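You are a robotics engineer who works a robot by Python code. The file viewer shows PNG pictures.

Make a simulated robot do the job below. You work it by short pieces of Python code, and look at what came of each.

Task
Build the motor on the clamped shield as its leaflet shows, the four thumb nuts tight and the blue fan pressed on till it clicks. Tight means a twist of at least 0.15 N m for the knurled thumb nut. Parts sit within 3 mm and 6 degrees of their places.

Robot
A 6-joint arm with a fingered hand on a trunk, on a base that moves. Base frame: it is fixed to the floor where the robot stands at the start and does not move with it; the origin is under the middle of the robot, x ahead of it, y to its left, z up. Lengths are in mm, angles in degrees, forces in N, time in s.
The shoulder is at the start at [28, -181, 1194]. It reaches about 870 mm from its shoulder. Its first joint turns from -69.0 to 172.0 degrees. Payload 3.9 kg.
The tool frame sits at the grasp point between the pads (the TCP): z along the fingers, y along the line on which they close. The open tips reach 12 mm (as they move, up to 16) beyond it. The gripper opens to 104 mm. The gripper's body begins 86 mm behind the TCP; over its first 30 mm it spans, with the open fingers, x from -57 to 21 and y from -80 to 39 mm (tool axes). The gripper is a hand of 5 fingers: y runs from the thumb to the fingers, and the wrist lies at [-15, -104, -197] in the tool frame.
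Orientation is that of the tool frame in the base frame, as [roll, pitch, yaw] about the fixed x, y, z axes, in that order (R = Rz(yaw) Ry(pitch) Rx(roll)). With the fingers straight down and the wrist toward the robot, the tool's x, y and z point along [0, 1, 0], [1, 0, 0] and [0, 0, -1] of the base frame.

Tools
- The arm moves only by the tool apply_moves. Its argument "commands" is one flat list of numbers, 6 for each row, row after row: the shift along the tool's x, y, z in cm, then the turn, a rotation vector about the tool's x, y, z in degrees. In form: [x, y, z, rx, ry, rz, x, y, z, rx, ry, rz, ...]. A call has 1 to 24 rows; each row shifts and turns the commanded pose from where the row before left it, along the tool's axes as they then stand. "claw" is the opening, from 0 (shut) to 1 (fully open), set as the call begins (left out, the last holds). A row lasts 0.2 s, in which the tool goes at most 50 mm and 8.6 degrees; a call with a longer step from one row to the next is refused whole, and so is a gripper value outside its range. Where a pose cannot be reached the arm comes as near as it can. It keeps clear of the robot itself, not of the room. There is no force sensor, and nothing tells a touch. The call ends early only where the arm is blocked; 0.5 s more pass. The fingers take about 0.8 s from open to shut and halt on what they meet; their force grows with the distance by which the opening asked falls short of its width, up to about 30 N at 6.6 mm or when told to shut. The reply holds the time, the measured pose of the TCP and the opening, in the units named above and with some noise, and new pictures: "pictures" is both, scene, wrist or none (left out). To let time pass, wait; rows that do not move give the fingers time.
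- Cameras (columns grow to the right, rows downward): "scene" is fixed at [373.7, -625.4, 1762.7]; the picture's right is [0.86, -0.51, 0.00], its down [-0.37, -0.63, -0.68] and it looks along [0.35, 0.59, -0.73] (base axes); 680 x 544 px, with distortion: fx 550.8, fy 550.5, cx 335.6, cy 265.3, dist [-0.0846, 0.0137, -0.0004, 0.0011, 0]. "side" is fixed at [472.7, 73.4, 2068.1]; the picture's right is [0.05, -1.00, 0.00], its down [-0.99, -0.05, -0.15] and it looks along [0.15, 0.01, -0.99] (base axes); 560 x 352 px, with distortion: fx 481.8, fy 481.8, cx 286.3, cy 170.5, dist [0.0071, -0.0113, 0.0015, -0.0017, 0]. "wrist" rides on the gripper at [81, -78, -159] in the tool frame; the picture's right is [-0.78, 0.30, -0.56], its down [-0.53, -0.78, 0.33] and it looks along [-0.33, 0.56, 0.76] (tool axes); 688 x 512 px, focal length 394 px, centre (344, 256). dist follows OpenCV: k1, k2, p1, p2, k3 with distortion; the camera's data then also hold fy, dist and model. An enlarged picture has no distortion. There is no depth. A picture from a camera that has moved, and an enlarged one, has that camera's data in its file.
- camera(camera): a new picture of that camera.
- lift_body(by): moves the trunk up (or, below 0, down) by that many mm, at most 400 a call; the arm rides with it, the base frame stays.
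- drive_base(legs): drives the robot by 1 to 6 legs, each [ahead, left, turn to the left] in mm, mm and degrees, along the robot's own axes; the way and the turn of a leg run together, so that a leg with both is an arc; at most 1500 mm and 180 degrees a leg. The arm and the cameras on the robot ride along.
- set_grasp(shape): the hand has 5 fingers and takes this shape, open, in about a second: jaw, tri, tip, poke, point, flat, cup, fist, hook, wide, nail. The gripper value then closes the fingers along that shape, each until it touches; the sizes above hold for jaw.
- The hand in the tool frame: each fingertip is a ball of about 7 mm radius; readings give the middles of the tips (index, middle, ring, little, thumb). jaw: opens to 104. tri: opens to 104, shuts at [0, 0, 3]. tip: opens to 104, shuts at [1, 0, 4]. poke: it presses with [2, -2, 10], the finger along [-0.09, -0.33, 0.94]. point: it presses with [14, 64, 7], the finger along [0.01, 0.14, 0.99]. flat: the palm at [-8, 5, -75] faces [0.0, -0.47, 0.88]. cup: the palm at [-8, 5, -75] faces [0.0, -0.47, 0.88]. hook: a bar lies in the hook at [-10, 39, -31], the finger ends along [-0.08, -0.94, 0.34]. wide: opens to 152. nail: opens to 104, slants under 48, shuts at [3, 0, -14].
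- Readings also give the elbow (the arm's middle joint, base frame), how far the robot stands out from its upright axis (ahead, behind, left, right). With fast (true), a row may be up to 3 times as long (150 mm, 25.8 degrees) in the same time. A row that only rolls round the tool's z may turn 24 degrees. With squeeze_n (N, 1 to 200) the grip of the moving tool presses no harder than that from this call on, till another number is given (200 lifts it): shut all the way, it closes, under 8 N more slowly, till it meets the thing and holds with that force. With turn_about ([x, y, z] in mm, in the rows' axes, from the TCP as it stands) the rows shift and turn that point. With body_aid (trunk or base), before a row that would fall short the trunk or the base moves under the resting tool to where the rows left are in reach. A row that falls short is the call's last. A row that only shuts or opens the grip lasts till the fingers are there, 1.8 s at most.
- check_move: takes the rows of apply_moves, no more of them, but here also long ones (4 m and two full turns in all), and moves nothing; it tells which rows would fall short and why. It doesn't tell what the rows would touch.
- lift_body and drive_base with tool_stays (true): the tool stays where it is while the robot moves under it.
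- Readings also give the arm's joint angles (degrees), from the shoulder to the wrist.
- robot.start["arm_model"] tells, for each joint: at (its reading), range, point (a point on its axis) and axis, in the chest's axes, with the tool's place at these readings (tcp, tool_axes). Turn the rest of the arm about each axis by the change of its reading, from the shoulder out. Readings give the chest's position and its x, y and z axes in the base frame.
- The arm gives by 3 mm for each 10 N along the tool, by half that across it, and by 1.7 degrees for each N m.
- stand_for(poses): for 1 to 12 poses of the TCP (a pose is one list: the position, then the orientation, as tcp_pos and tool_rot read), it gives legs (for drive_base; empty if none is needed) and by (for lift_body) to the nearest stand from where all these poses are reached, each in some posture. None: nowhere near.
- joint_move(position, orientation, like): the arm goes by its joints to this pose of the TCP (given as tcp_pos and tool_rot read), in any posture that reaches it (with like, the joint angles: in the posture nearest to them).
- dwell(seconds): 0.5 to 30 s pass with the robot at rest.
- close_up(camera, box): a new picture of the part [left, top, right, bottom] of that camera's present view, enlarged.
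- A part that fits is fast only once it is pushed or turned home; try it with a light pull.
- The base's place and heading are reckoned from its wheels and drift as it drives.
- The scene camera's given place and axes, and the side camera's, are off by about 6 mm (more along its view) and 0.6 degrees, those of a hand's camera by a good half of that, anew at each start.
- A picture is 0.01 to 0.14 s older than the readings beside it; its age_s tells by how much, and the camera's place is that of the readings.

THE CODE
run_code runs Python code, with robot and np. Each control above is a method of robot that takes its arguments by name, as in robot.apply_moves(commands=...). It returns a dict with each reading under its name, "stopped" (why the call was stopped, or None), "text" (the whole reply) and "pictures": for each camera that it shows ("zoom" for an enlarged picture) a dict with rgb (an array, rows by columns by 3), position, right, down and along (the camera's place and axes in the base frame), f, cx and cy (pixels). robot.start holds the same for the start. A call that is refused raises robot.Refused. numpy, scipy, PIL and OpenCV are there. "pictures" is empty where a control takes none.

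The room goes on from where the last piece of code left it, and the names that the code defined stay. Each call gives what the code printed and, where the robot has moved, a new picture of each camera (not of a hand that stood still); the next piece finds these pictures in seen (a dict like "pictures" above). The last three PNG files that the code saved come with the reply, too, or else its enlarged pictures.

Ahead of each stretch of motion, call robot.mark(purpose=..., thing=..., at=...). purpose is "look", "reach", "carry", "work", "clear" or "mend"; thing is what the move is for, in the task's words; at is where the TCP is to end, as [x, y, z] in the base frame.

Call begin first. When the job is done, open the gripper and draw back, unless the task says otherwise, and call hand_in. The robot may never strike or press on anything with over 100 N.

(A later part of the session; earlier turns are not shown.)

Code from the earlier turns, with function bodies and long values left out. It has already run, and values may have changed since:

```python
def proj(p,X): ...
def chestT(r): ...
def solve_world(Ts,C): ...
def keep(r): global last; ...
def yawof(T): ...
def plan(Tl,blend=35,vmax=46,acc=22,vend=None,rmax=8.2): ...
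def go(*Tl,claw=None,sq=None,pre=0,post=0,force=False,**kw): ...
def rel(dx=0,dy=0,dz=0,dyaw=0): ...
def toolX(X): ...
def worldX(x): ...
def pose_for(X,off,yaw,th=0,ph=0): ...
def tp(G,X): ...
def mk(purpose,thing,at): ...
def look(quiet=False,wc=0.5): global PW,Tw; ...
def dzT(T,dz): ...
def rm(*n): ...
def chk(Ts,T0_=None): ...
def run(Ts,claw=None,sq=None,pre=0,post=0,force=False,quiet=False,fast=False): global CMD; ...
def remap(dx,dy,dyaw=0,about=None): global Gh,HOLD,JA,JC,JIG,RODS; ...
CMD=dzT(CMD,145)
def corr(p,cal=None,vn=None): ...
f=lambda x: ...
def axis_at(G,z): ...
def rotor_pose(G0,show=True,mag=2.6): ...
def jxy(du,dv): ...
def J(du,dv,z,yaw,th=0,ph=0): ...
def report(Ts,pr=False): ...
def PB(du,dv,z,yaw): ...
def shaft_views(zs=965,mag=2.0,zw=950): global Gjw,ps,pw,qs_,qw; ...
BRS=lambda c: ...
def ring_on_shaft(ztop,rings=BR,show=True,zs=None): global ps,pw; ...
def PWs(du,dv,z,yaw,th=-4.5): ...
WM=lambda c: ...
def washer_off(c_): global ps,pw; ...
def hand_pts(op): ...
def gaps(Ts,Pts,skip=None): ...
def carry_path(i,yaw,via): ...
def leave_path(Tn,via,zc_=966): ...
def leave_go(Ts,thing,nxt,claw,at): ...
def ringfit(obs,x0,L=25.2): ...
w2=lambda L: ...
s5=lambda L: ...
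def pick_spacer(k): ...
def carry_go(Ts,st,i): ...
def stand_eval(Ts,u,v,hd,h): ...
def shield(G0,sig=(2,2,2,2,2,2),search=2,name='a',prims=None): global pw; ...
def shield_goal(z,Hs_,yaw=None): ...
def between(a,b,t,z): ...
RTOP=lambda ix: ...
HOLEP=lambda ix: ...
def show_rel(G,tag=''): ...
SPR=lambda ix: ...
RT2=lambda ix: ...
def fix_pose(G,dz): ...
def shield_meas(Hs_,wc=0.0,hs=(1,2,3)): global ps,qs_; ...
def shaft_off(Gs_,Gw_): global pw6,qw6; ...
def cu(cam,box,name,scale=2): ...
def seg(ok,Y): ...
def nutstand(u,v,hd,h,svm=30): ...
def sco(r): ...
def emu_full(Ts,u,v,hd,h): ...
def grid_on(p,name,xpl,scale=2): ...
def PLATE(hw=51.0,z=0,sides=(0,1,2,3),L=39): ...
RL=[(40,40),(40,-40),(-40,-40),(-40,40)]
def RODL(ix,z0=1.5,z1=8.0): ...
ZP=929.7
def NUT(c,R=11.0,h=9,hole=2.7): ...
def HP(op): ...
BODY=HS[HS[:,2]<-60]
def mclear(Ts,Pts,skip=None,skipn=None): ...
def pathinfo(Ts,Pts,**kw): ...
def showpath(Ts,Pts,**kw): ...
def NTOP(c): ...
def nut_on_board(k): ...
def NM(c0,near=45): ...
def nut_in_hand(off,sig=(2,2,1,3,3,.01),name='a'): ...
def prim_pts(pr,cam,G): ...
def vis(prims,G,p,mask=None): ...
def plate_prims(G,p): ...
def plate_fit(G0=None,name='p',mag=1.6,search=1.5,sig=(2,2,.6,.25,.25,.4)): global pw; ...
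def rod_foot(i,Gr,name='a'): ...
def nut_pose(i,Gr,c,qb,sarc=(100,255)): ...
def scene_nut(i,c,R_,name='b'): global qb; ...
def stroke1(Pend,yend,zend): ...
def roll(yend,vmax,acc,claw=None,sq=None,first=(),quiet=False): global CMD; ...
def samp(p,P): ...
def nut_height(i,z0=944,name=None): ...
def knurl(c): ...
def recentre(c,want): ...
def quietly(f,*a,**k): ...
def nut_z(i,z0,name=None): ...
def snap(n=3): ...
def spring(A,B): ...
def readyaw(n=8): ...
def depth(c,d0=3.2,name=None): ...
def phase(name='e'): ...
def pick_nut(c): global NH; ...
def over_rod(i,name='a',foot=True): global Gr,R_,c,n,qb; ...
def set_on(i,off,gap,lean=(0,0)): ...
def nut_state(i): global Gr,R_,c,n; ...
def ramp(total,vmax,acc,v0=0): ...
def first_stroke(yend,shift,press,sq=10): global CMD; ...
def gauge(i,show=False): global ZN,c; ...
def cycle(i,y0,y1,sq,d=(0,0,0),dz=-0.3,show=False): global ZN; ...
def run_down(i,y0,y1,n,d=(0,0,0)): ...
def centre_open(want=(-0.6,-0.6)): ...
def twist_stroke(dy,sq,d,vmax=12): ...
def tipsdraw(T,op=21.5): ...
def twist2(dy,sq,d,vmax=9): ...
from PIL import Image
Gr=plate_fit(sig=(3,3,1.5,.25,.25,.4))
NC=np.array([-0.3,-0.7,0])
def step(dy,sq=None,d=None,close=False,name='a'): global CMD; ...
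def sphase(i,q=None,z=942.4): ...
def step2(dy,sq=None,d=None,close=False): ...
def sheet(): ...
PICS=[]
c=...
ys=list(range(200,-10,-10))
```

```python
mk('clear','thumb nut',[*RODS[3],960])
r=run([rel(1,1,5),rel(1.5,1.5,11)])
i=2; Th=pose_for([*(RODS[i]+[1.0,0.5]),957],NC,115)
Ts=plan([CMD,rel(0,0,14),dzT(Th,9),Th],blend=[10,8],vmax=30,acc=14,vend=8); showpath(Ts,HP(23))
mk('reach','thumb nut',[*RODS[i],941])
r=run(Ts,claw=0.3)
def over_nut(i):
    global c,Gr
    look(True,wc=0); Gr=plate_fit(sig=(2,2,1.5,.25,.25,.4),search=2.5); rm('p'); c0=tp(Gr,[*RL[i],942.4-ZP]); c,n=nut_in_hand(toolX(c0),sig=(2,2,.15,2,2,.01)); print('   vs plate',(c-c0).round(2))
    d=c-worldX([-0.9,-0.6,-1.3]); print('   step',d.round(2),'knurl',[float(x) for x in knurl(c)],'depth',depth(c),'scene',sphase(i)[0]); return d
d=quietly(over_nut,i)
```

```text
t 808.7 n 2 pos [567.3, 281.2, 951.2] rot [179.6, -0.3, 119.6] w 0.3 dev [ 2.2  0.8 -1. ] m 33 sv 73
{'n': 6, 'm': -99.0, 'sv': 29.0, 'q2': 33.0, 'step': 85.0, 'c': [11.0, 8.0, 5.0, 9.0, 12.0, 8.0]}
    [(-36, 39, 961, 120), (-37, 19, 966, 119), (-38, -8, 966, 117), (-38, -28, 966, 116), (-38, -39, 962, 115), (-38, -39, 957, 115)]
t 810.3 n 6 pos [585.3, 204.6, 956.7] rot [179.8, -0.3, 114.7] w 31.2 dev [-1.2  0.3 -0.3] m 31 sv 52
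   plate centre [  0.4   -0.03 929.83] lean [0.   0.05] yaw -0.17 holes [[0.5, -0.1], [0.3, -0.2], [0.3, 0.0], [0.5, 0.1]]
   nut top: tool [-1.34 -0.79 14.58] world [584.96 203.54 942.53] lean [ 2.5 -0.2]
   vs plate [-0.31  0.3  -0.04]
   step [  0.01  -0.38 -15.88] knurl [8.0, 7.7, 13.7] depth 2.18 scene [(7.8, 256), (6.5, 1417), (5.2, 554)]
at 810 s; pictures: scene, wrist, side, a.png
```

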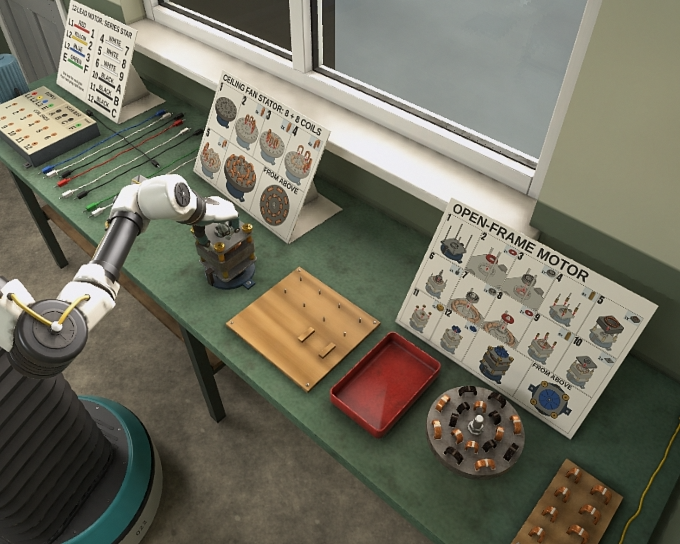

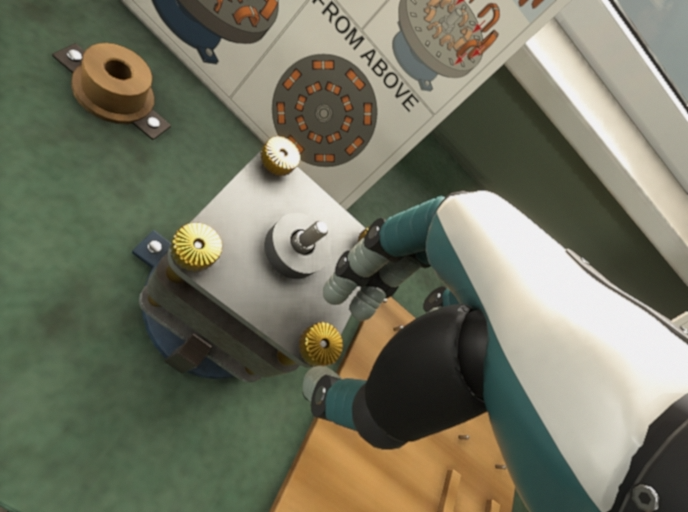

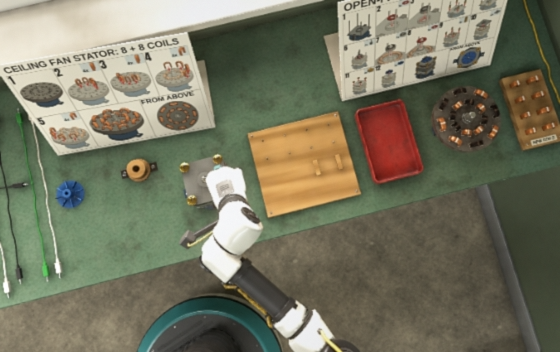

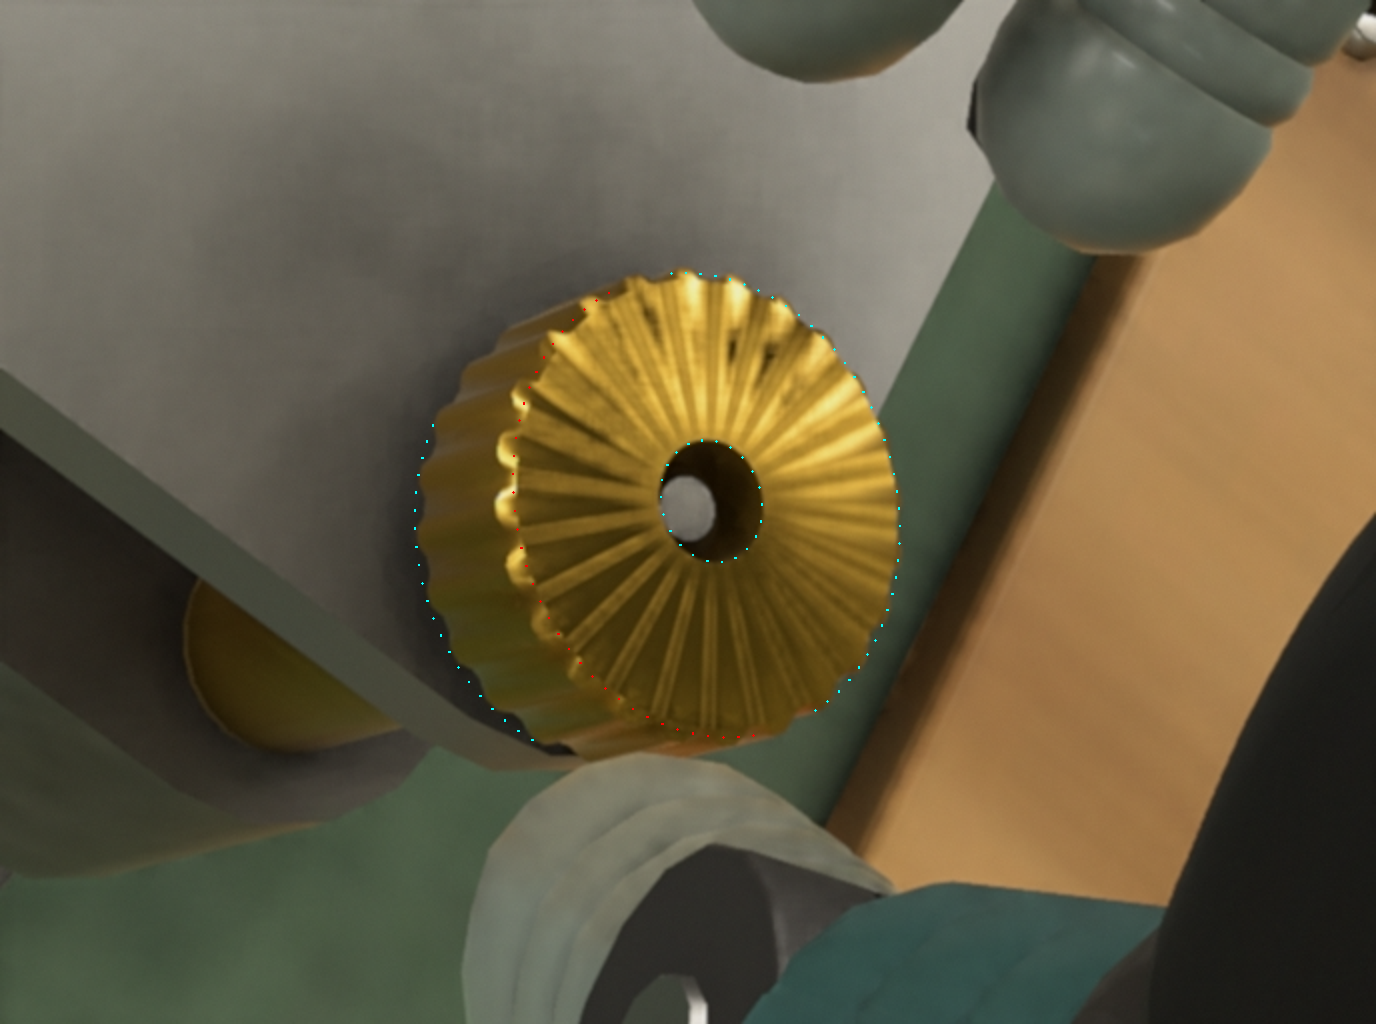

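```python
def step2(dy,sq=None,d=None,close=False):
    c=step(dy,sq,d,close); PICS.append(Image.open('a.png').copy()); ph,q=sphase(i); PICS.append(q); print('      scene',ph)
    if last['fingertips'][4][1]>-12: sheet(); raise RuntimeError('thumb off')
    return c
def sheet():
    n=len(PICS)//2; W=Image.new('RGB',(400*n,800))
    for k in range(n):
        W.paste(PICS[2*k].crop((350,150,1050,850)).resize((400,400)),(400*k,0)); q=PICS[2*k+1]; uv=proj(corr(q),[*RODS[i],942])
        W.paste(Image.fromarray(np.asarray(q['rgb']).astype(np.uint8)).crop((int(uv[0]-42),int(uv[1]-38),int(uv[0]+42),int(uv[1]+46))).resize((400,400),Image.LANCZOS),(400*k,400))
    W.save('a.png')
go(rel(*d),vmax=12,acc=8,vend=6)
mk('work','thumb nut',[*RODS[i],941]); LOG=[]; PICS=[]; zt=-1.3
def close_step(dy,sq):
    global CMD
    r=roll(yawof(CMD)-dy,12,12,claw=0,sq=sq,first=[(0,0,0),(0,0,0)])
c=quietly(step2,12,19,(0,0,0),True)
for dy in (11,10,9): c=quietly(step2,dy)
sheet()
```

```text
t 811.2 n 3 pos [586.2, 205.3, 941.6] rot [179.7, -0.3, 114.9] w 31.2 dev [-0.3  1.4  0.5] m 35 sv 58
t 813.4 n 4 yaw 102.8 dyaw -0.2 w 13.0 dev [-0.8  2.3  0.3] tips [[9.4, 11.0, 4.2], [-8.7, 13.6, 4.4], [-2.5, -14.5, 2.3]]
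   nut top: tool [-1.25 -0.75 -1.23] world [584.95 205.05 942.79] lean [ 1.5 -0.9]
   STEP (np.float64(103.0), [3.8, 8.4, 14.2], 2.07, np.float64(2.9), [-1.3, -0.7, -1.2], np.float64(-0.31))
      scene [(8.3, 281), (7.3, 517), (3.7, 252)]
t 814.3 n 2 yaw 91.8 dyaw -0.2 w 12.7 dev [-0.7  2.1  0.2] tips [[9.2, 11.6, 3.6], [-8.9, 13.9, 3.5], [-3.9, -15.1, 2.9]]
   nut top: tool [-0.73 -0.7  -1.22] world [585.1  205.25 943.07] lean [ 2.2 -0.8]
   STEP (np.float64(92.0), [8.2, 6.1, 7.5], 2.09, np.float64(4.0), [-0.7, -0.7, -1.2], np.float64(-0.21))
      scene [(7.5, 324), (6.5, 543), (2.8, 197)]
t 815.1 n 2 yaw 82.0 dyaw -0.0 w 11.9 dev [-1.9  0.4  0.3] tips [[9.2, 11.6, 3.6], [-9.2, 13.1, 4.3], [-3.0, -15.1, 1.9]]
   nut top: tool [ 0.93 -0.99 -1.21] world [584.58 204.4  942.62] lean [ 1.6 -1.3]
   STEP (np.float64(82.0), [6.5, 6.4, 7.2], 2.02, np.float64(3.0), [0.9, -1.0, -1.2], np.float64(-0.01))
      scene [(6.8, 390), (6.0, 587), (2.7, 154)]
t 815.7 n 2 yaw 73.2 dyaw 0.2 w 11.6 dev [-2.4  0.1  0.6] tips [[9.8, 12.3, 3.7], [-9.4, 12.3, 4.0], [-1.0, -14.9, 1.7]]
   nut top: tool [ 1.63 -0.92 -1.21] world [583.94 205.27 943.01] lean [ 0.9 -1.5]
   STEP (np.float64(73.0), [4.7, 6.9, 7.0], 2.03, np.float64(1.2), [1.6, -0.9, -1.2], np.float64(0.17))
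      scene [(8.4, 192), (6.0, 352), (2.7, 111)]
at 816 s; pictures: scene, wrist, side, a.png
```

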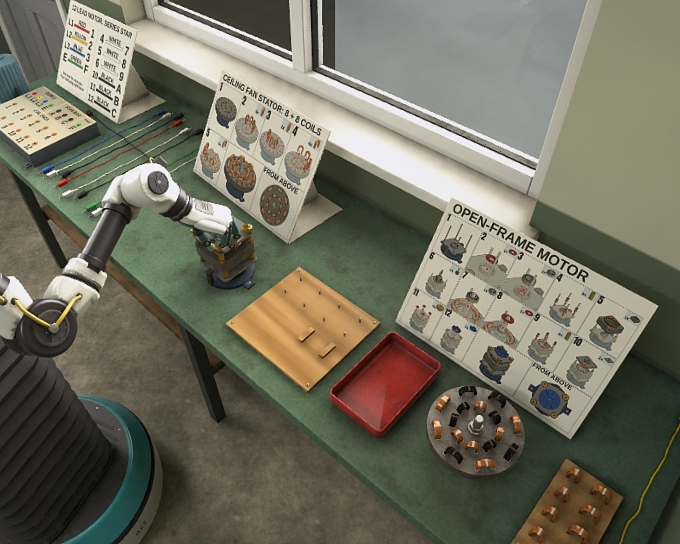

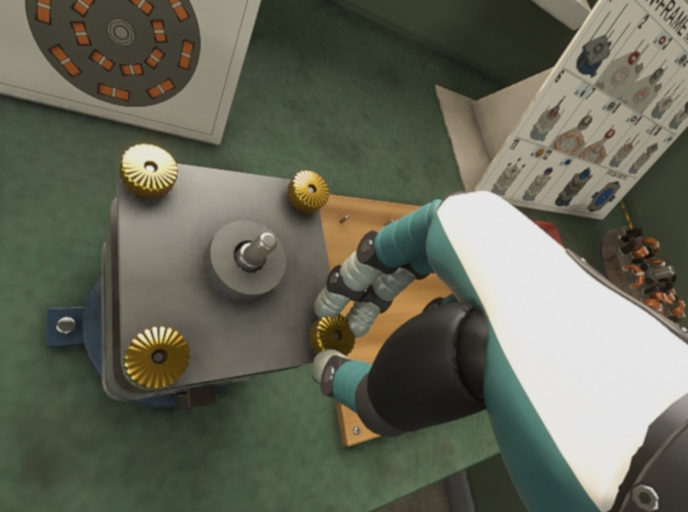

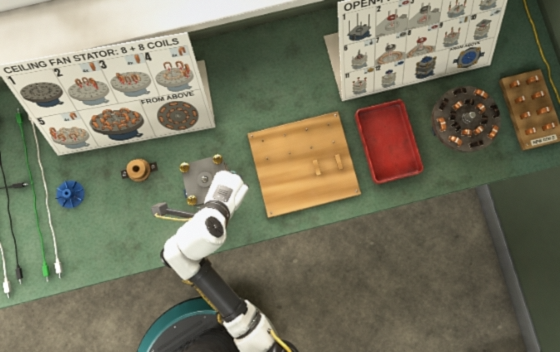

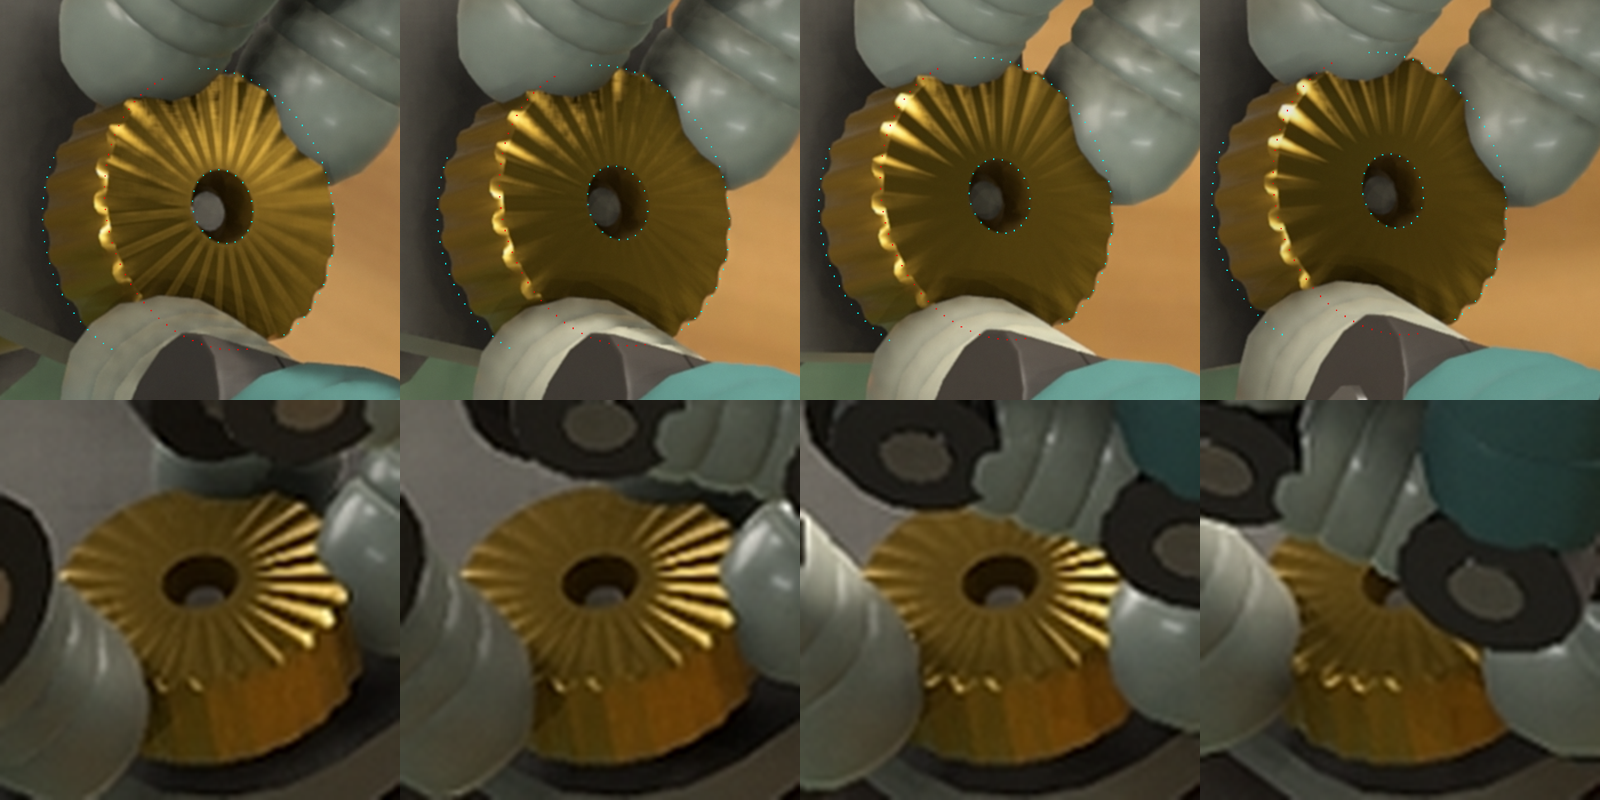

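```python
i=0; Th=pose_for([*(RODS[i]+[0.8,0.5]),957],NC,128)
Ts=plan([CMD,rel(0,0,22),J(-22,-22,987,85),J(28,28,987,118),dzT(Th,10),Th],blend=[10,20,20,6],vmax=36,acc=14,vend=8)
Ts=[CMD]+Ts; print(mclear(Ts,np.r_[HP(23),BODY]).round().tolist(), len(Ts)); print(chk(Ts)['text'].split('\n')[0])
mk('reach','thumb nut',[*RODS[i],941])
r=run(Ts,claw=0.3); d=quietly(over_nut,i)
```

```text
[0.0, 5.0, 19.0, 18.0, 15.0, 21.0, 16.0, 17.0, 19.0, 20.0, 12.0, 8.0] 12
every row is in reach
t 819.2 n 12 pos [639.0, 304.7, 959.3] rot [-180.0, -0.3, 127.7] w 31.7 dev [-0.3  0.5  2.3] m 27 sv 71
   plate centre [  1.39   0.76 930.94] lean [ 0.09 -0.18] yaw -0.24 holes [[1.6, 0.7], [1.3, 0.6], [1.2, 0.9], [1.5, 1.0]]
   nut top: tool [-1.35 -0.65 15.11] world [639.21 303.7  943.71] lean [ 2.1 -0.2]
   vs plate [-0.55  0.02 -0.05]
   step [  0.19  -0.31 -16.42] knurl [14.8, 0.3, 7.2] depth 2.19 scene [(12.3, 114), (12.2, 250), (12.4, 542)]
at 819 s; pictures: scene, wrist, side, a.png
```

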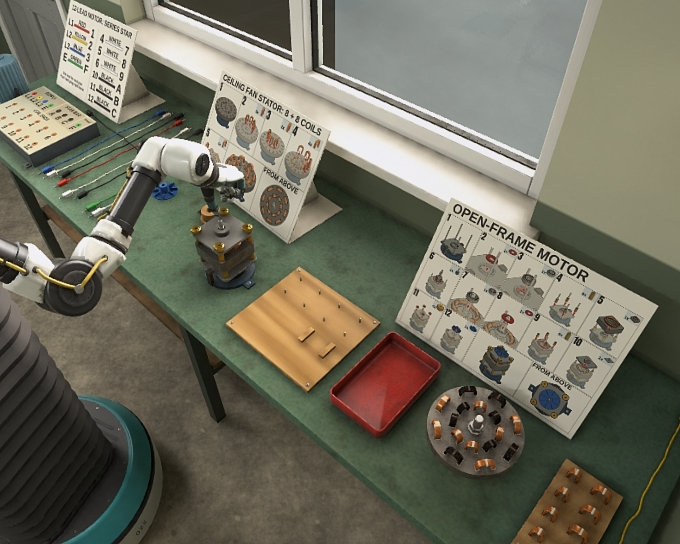

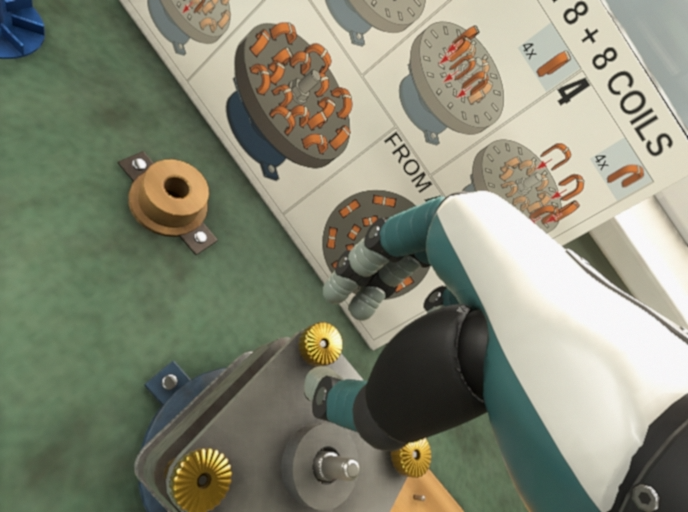

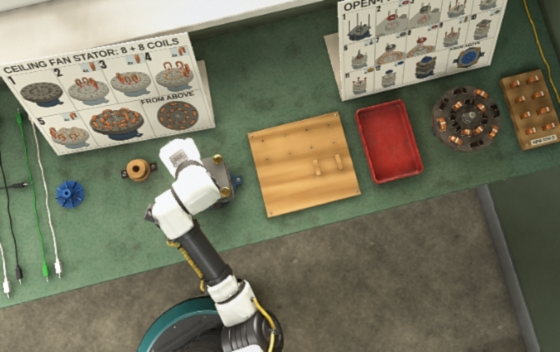

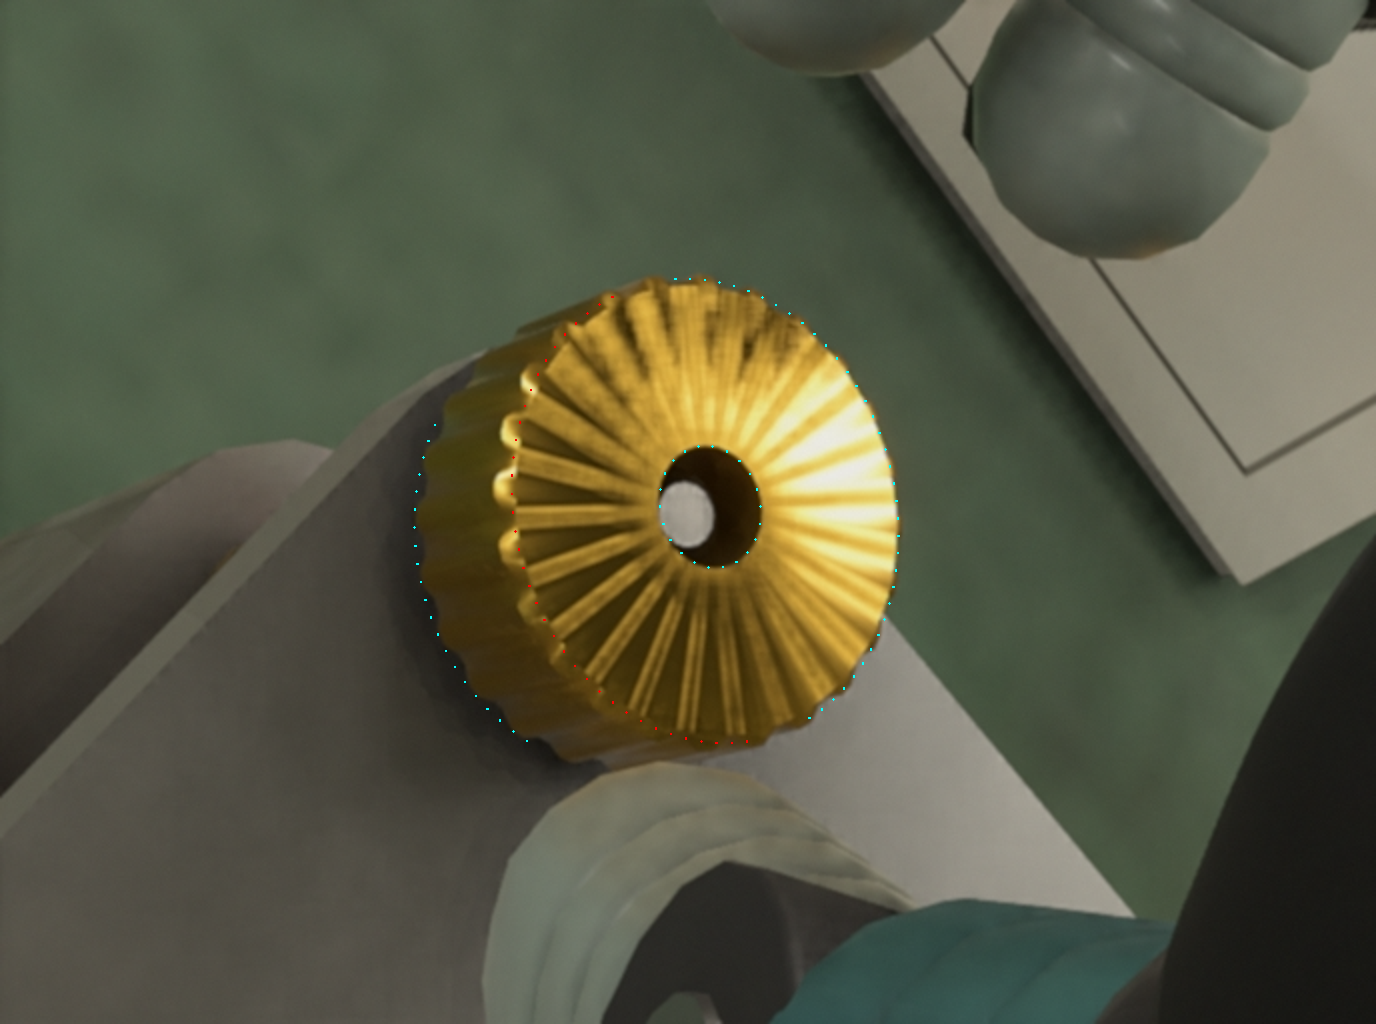

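```python
go(rel(*(d+[0,0,0.2])),vmax=12,acc=8,vend=6)
mk('work','thumb nut',[*RODS[i],941]); LOG=[]; PICS=[]; zt=-1.2
c=quietly(step2,12,19,(0,0,0),True)
for dy in (11,10): c=quietly(step2,dy)
sheet()
```

```text
t 820.1 n 3 pos [639.4, 304.9, 941.9] rot [-180.0, -0.3, 127.6] w 31.7 dev [-0.1  1.   1.1] m 42 sv 94
t 822.2 n 4 yaw 115.6 dyaw -0.4 w 14.2 dev [-0.3  1.3  0. ] tips [[9.7, 10.8, 2.4], [-8.2, 14.1, 3.4], [-1.4, -15.5, 2.0]]
   nut top: tool [-1.38 -1.01 -1.13] world [638.78 302.98 942.06] lean [ 1.8 -0.1]
   STEP (np.float64(116.0), [8.7, 5.9, 3.9], 2.14, np.float64(2.2), [-1.4, -1.0, -1.1], np.float64(-0.41))
      scene [(9.6, 87), (8.0, 49), (7.4, 278)]
t 823.1 n 2 yaw 104.7 dyaw -0.3 w 14.1 dev [-0.2  1.3  0.1] tips [[9.7, 10.8, 2.4], [-8.9, 12.6, 4.1], [-1.3, -16.1, 2.0]]
   nut top: tool [-1.24 -0.92 -1.14] world [638.87 303.76 942.38] lean [ 2.5 -0.3]
   STEP (np.float64(105.0), [9.4, 14.1, 5.7], 2.14, np.float64(1.7), [-1.2, -0.9, -1.1], np.float64(-0.34))
      scene [(12.6, 135), (12.5, 184), (11.5, 255)]
t 823.9 n 2 yaw 94.7 dyaw -0.3 w 13.9 dev [-0.1  1.3  0.1] tips [[9.7, 10.8, 2.4], [-8.9, 12.6, 4.1], [-1.8, -15.9, 1.8]]
   nut top: tool [-1.12 -0.85 -1.13] world [638.53 303.91 942.17] lean [ 1.7 -1. ]
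   STEP (np.float64(95.0), [2.9, 8.3, 9.3], 2.13, np.float64(2.2), [-1.1, -0.9, -1.1], np.float64(-0.3))
      scene [(5.5, 172), (5.4, 222), (4.3, 249)]
at 824 s; pictures: scene, wrist, side, a.png
```

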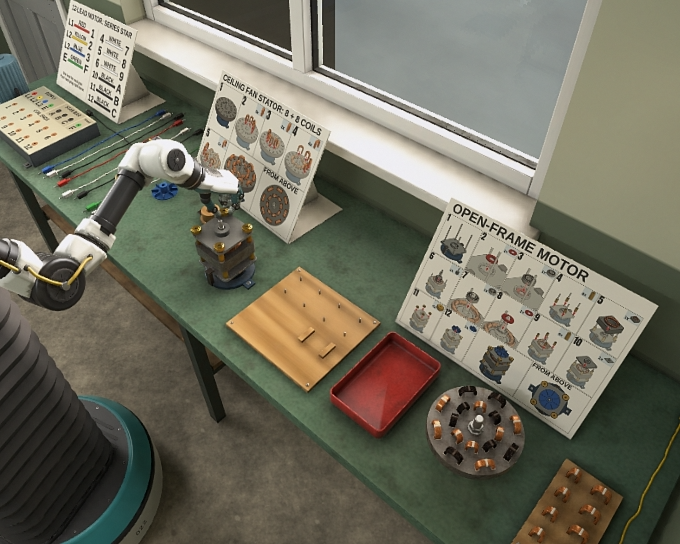

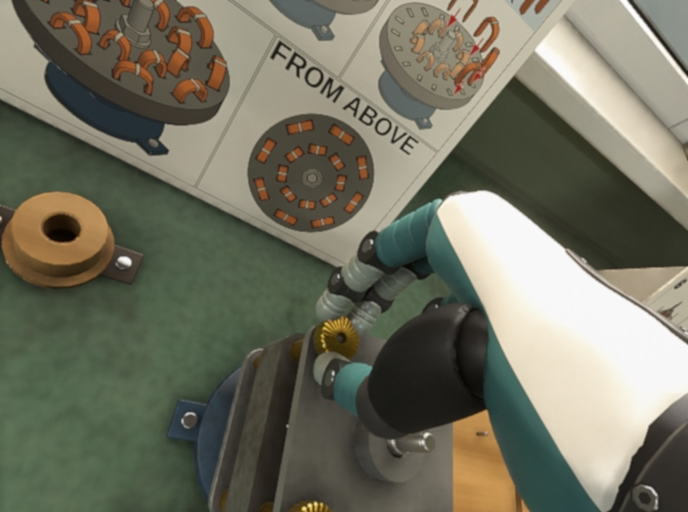

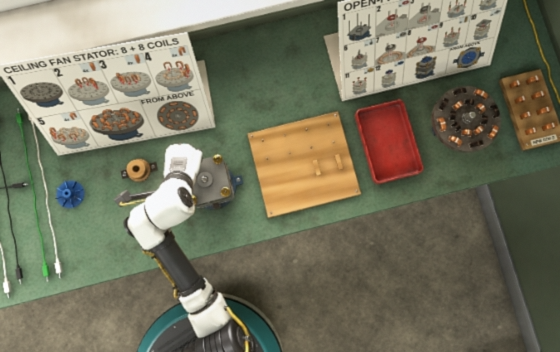

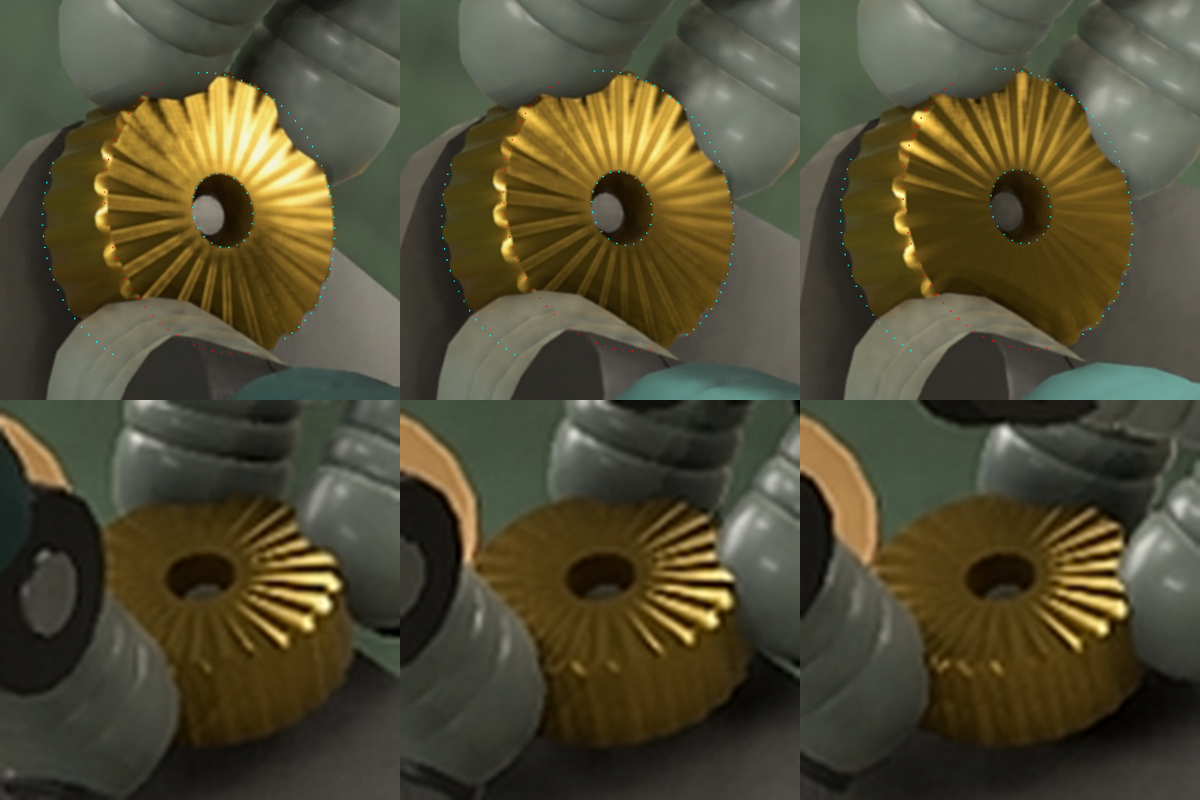

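```python
PICS=[]
for k_,dy in enumerate((12,11,10,12)): c=quietly(step2,dy,23 if k_==0 else None)
sheet()
```

```text
t 824.7 n 2 yaw 82.7 dyaw -0.3 w 12.8 dev [-0.7  1.3  0. ] tips [[10.4, 11.0, 3.6], [-11.8, 12.5, 4.4], [-1.6, -15.2, 2.2]]
   nut top: tool [-0.93 -0.17 -1.14] world [638.72 304.23 941.61] lean [ 1.6 -1.2]
   STEP (np.float64(83.0), [7.2, 13.8, 14.0], 2.04, np.float64(0.9), [-0.9, -0.2, -1.1], np.float64(-0.36))
      scene [(11.3, 227), (11.3, 117), (10.5, 110)]
t 825.5 n 2 yaw 71.8 dyaw -0.2 w 12.1 dev [-0.4  1.6  0.2] tips [[8.7, 10.7, 2.8], [-11.8, 12.5, 4.4], [-1.6, -15.2, 2.2]]
   nut top: tool [-0.91 -0.39 -1.15] world [638.85 304.32 941.66] lean [ 1.8 -0.7]
   STEP (np.float64(72.0), [9.7, 5.2, 5.7], 2.07, np.float64(0.0), [-0.9, -0.4, -1.1], np.float64(-0.27))
      scene [(3.2, 157), (4.3, 106), (2.8, 129)]
t 826.3 n 2 yaw 62.0 dyaw 0.0 w 12.0 dev [0.8 1.8 0.4] tips [[9.5, 9.7, 3.2], [-12.0, 13.3, 3.9], [0.6, -15.3, 2.4]]
   nut top: tool [-1.64 -0.56 -1.17] world [639.18 304.27 942.59] lean [ 0.6 -0.7]
   STEP (np.float64(62.0), [4.4, 5.9, 5.8], 2.08, np.float64(-1.8), [-1.6, -0.6, -1.2], np.float64(-0.01))
      scene [(11.1, 46), (4.9, 119), (2.7, 136)]
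t 827.1 n 2 yaw 50.0 dyaw 0.0 w 12.5 dev [1.3 2.2 0.3] tips [[9.5, 9.7, 3.2], [-12.0, 13.3, 3.9], [-2.1, -15.7, 2.1]]
   nut top: tool [-2.   -0.44 -1.17] world [639.25 303.97 942.2 ] lean [ 0.1 -0.1]
   STEP (np.float64(50.0), [13.6, 0.3, 0.2], 2.08, np.float64(0.8), [-2.0, -0.4, -1.2], np.float64(-0.08))
      scene [(13.1, 26), (14.3, 186), (12.1, 180)]
at 827 s; pictures: scene, wrist, side, a.png
```

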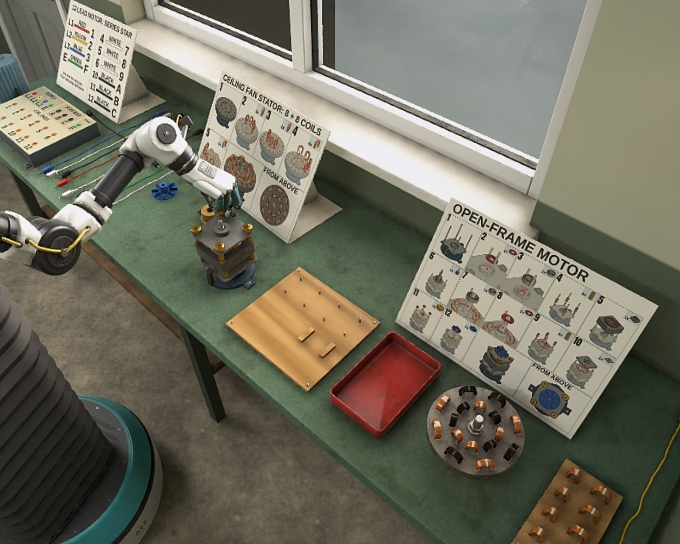

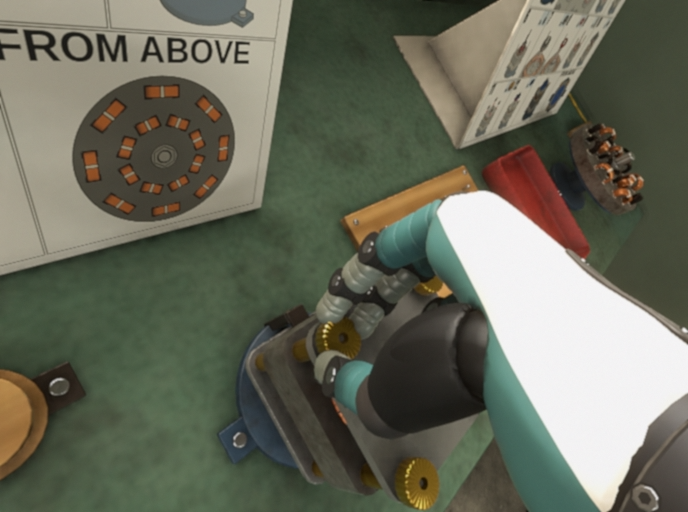

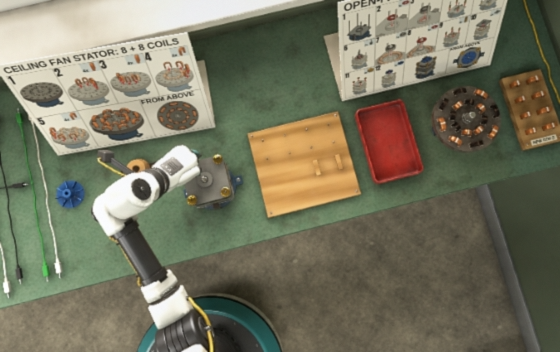

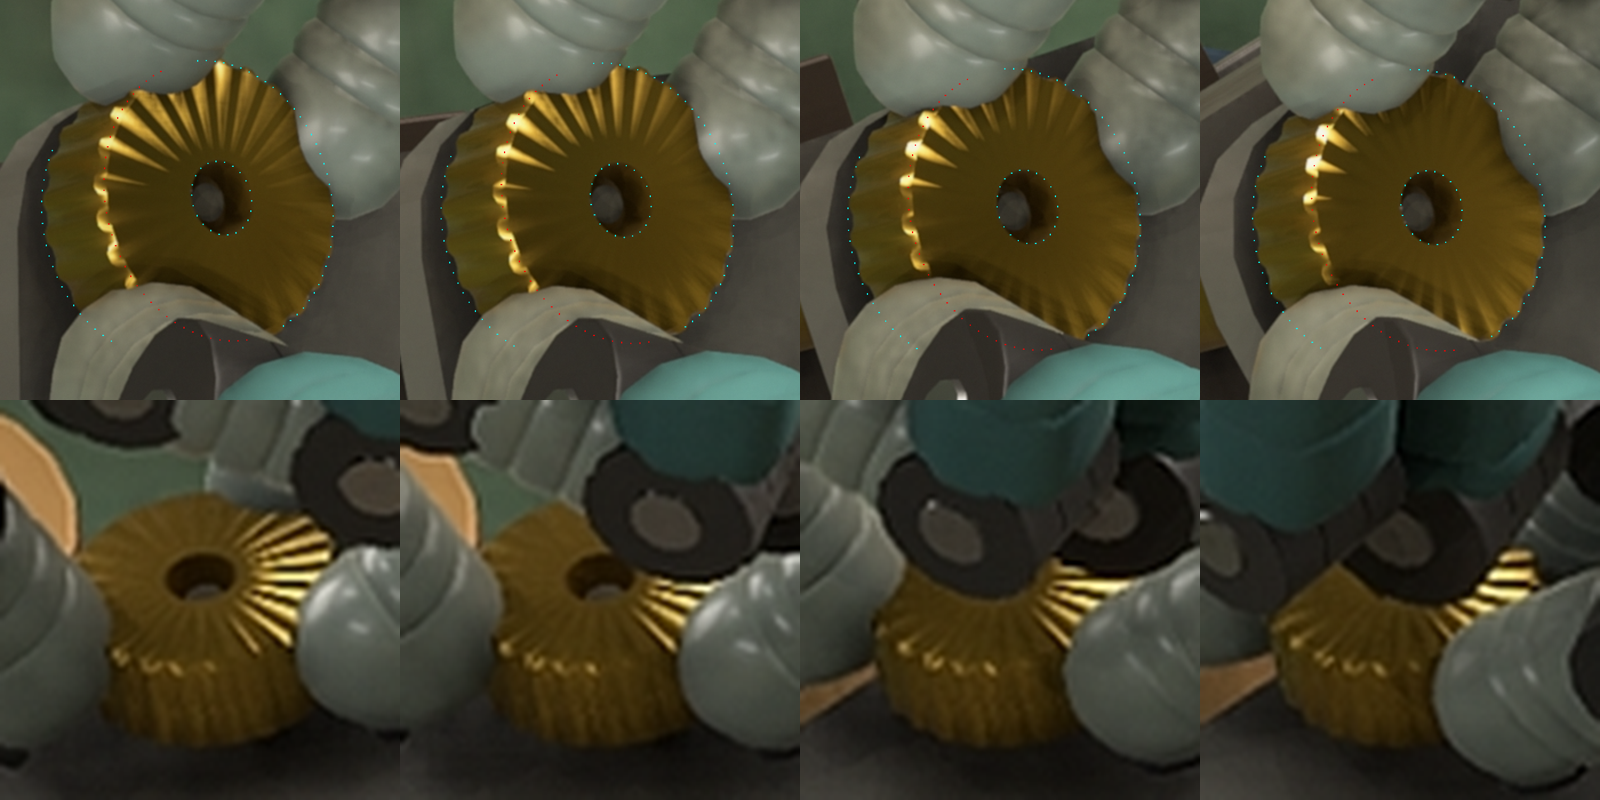

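```python
PICS=[]
for k_,dy in enumerate((11,10)): c=quietly(step2,dy)
sheet()
```

```text
t 827.9 n 2 yaw 39.0 dyaw -0.0 w 12.6 dev [2.1 2.1 0.7] tips [[7.8, 10.7, 3.4], [-12.0, 13.3, 3.9], [-2.1, -15.7, 2.1]]
   nut top: tool [-2.22 -0.51 -1.14] world [640.18 304.48 942.61] lean [ 1.2 -2.1]
   STEP (np.float64(39.0), [4.8, 6.8, 6.6], 2.09, np.float64(0.0), [-2.2, -0.5, -1.1], np.float64(-0.06))
      scene [(6.7, 17), (5.8, 367), (5.0, 289)]
t 828.8 n 2 yaw 28.6 dyaw -0.4 w 11.9 dev [ 5.5 -0.4  1.5] tips [[7.0, 7.8, 2.2], [-10.3, 10.0, 3.2], [12.1, -0.5, -3.1]]
   nut top: tool [ 2.18 -1.73 -1.13] world [646.6  305.63 943.38] lean [-0.2  0.7]
   STEP (np.float64(29.0), [6.5, 7.1, 11.2], 1.0, np.float64(-13.8), [2.2, -1.7, -1.1], np.float64(-0.37))
      scene [(1.7, 15), (3.5, 313), (2.0, 322)]
Traceback (most recent call last):
  File "code371", line 2, in <module>
    for k_,dy in enumerate((11,10)): c=quietly(step2,dy)
                                       ~~~~~~~^^^^^^^^^^
  File "code289", line 5, in quietly
    with contextlib.redirect_stdout(b): out=f(*a,**k)
                                            ~^^^^^^^^
  File "code367", line 3, in step2
    if last['fingertips'][4][1]>-12: sheet(); raise RuntimeError('thumb off')
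                                              ^^^^^^^^^^^^^^^^^^^^^^^^^^^^^^^
RuntimeError: thumb off
at 829 s; pictures: scene, wrist, side, a.png
```

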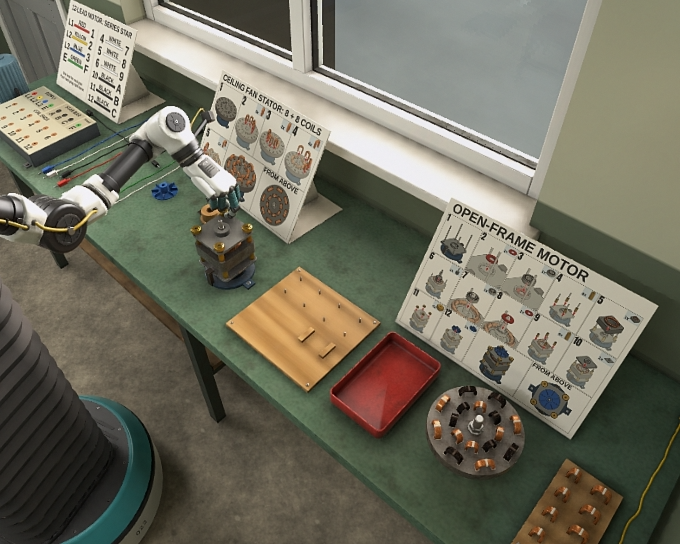

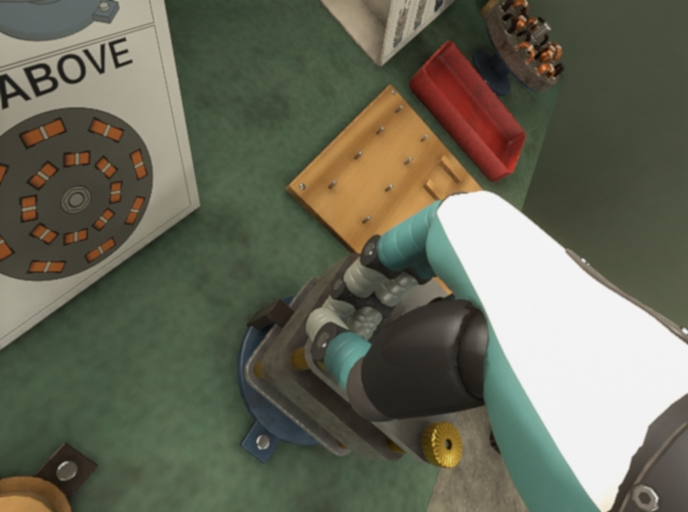

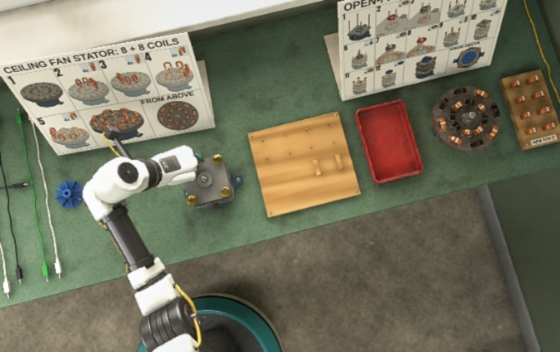

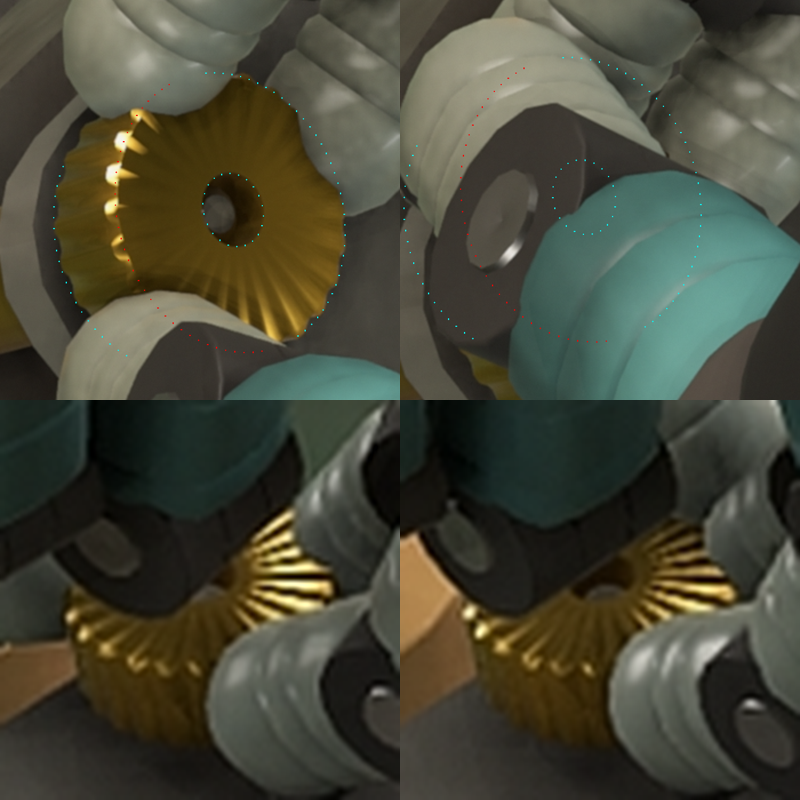

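```python
mk('mend','thumb nut',[*RODS[0],941])
r=run([rel(1,0,6),rel(1,0,14)])
r=roll(140,22,10,claw=0.3,first=[(-1.2,-0.4,2)]); d=quietly(over_nut,i)
```

```text
t 830.6 n 2 pos [640.1, 304.1, 956.3] rot [-179.7, 0.0, 28.5] w 0.0 dev [-0.6  1.3  1.5] m 15 sv 91
t 832.6 n 8 yaw 140.0 dyaw 0.0 w 29.3 dev [0.9 0.  0.4] tips [[9.5, 22.7, 4.4], [-7.6, 23.1, 4.4], [-0.3, -22.9, 3.0]]
   plate centre [  1.58   0.01 930.  ] lean [-0.01 -0.03] yaw -0.37 holes [[1.9, -0.2], [1.4, -0.3], [1.3, 0.2], [1.8, 0.3]]
   nut top: tool [-0.55 -0.51 15.71] world [639.28 302.95 942.68] lean [ 1.9 -0.5]
   vs plate [-0.77  0.04 -0.06]
   step [ -0.19   0.43 -17.01] knurl [4.4, 5.3, 11.6] depth 2.15 scene [(9.0, 93), (1.6, 84), (1.2, 305)]
at 833 s; pictures: scene, wrist, side, a.png
```

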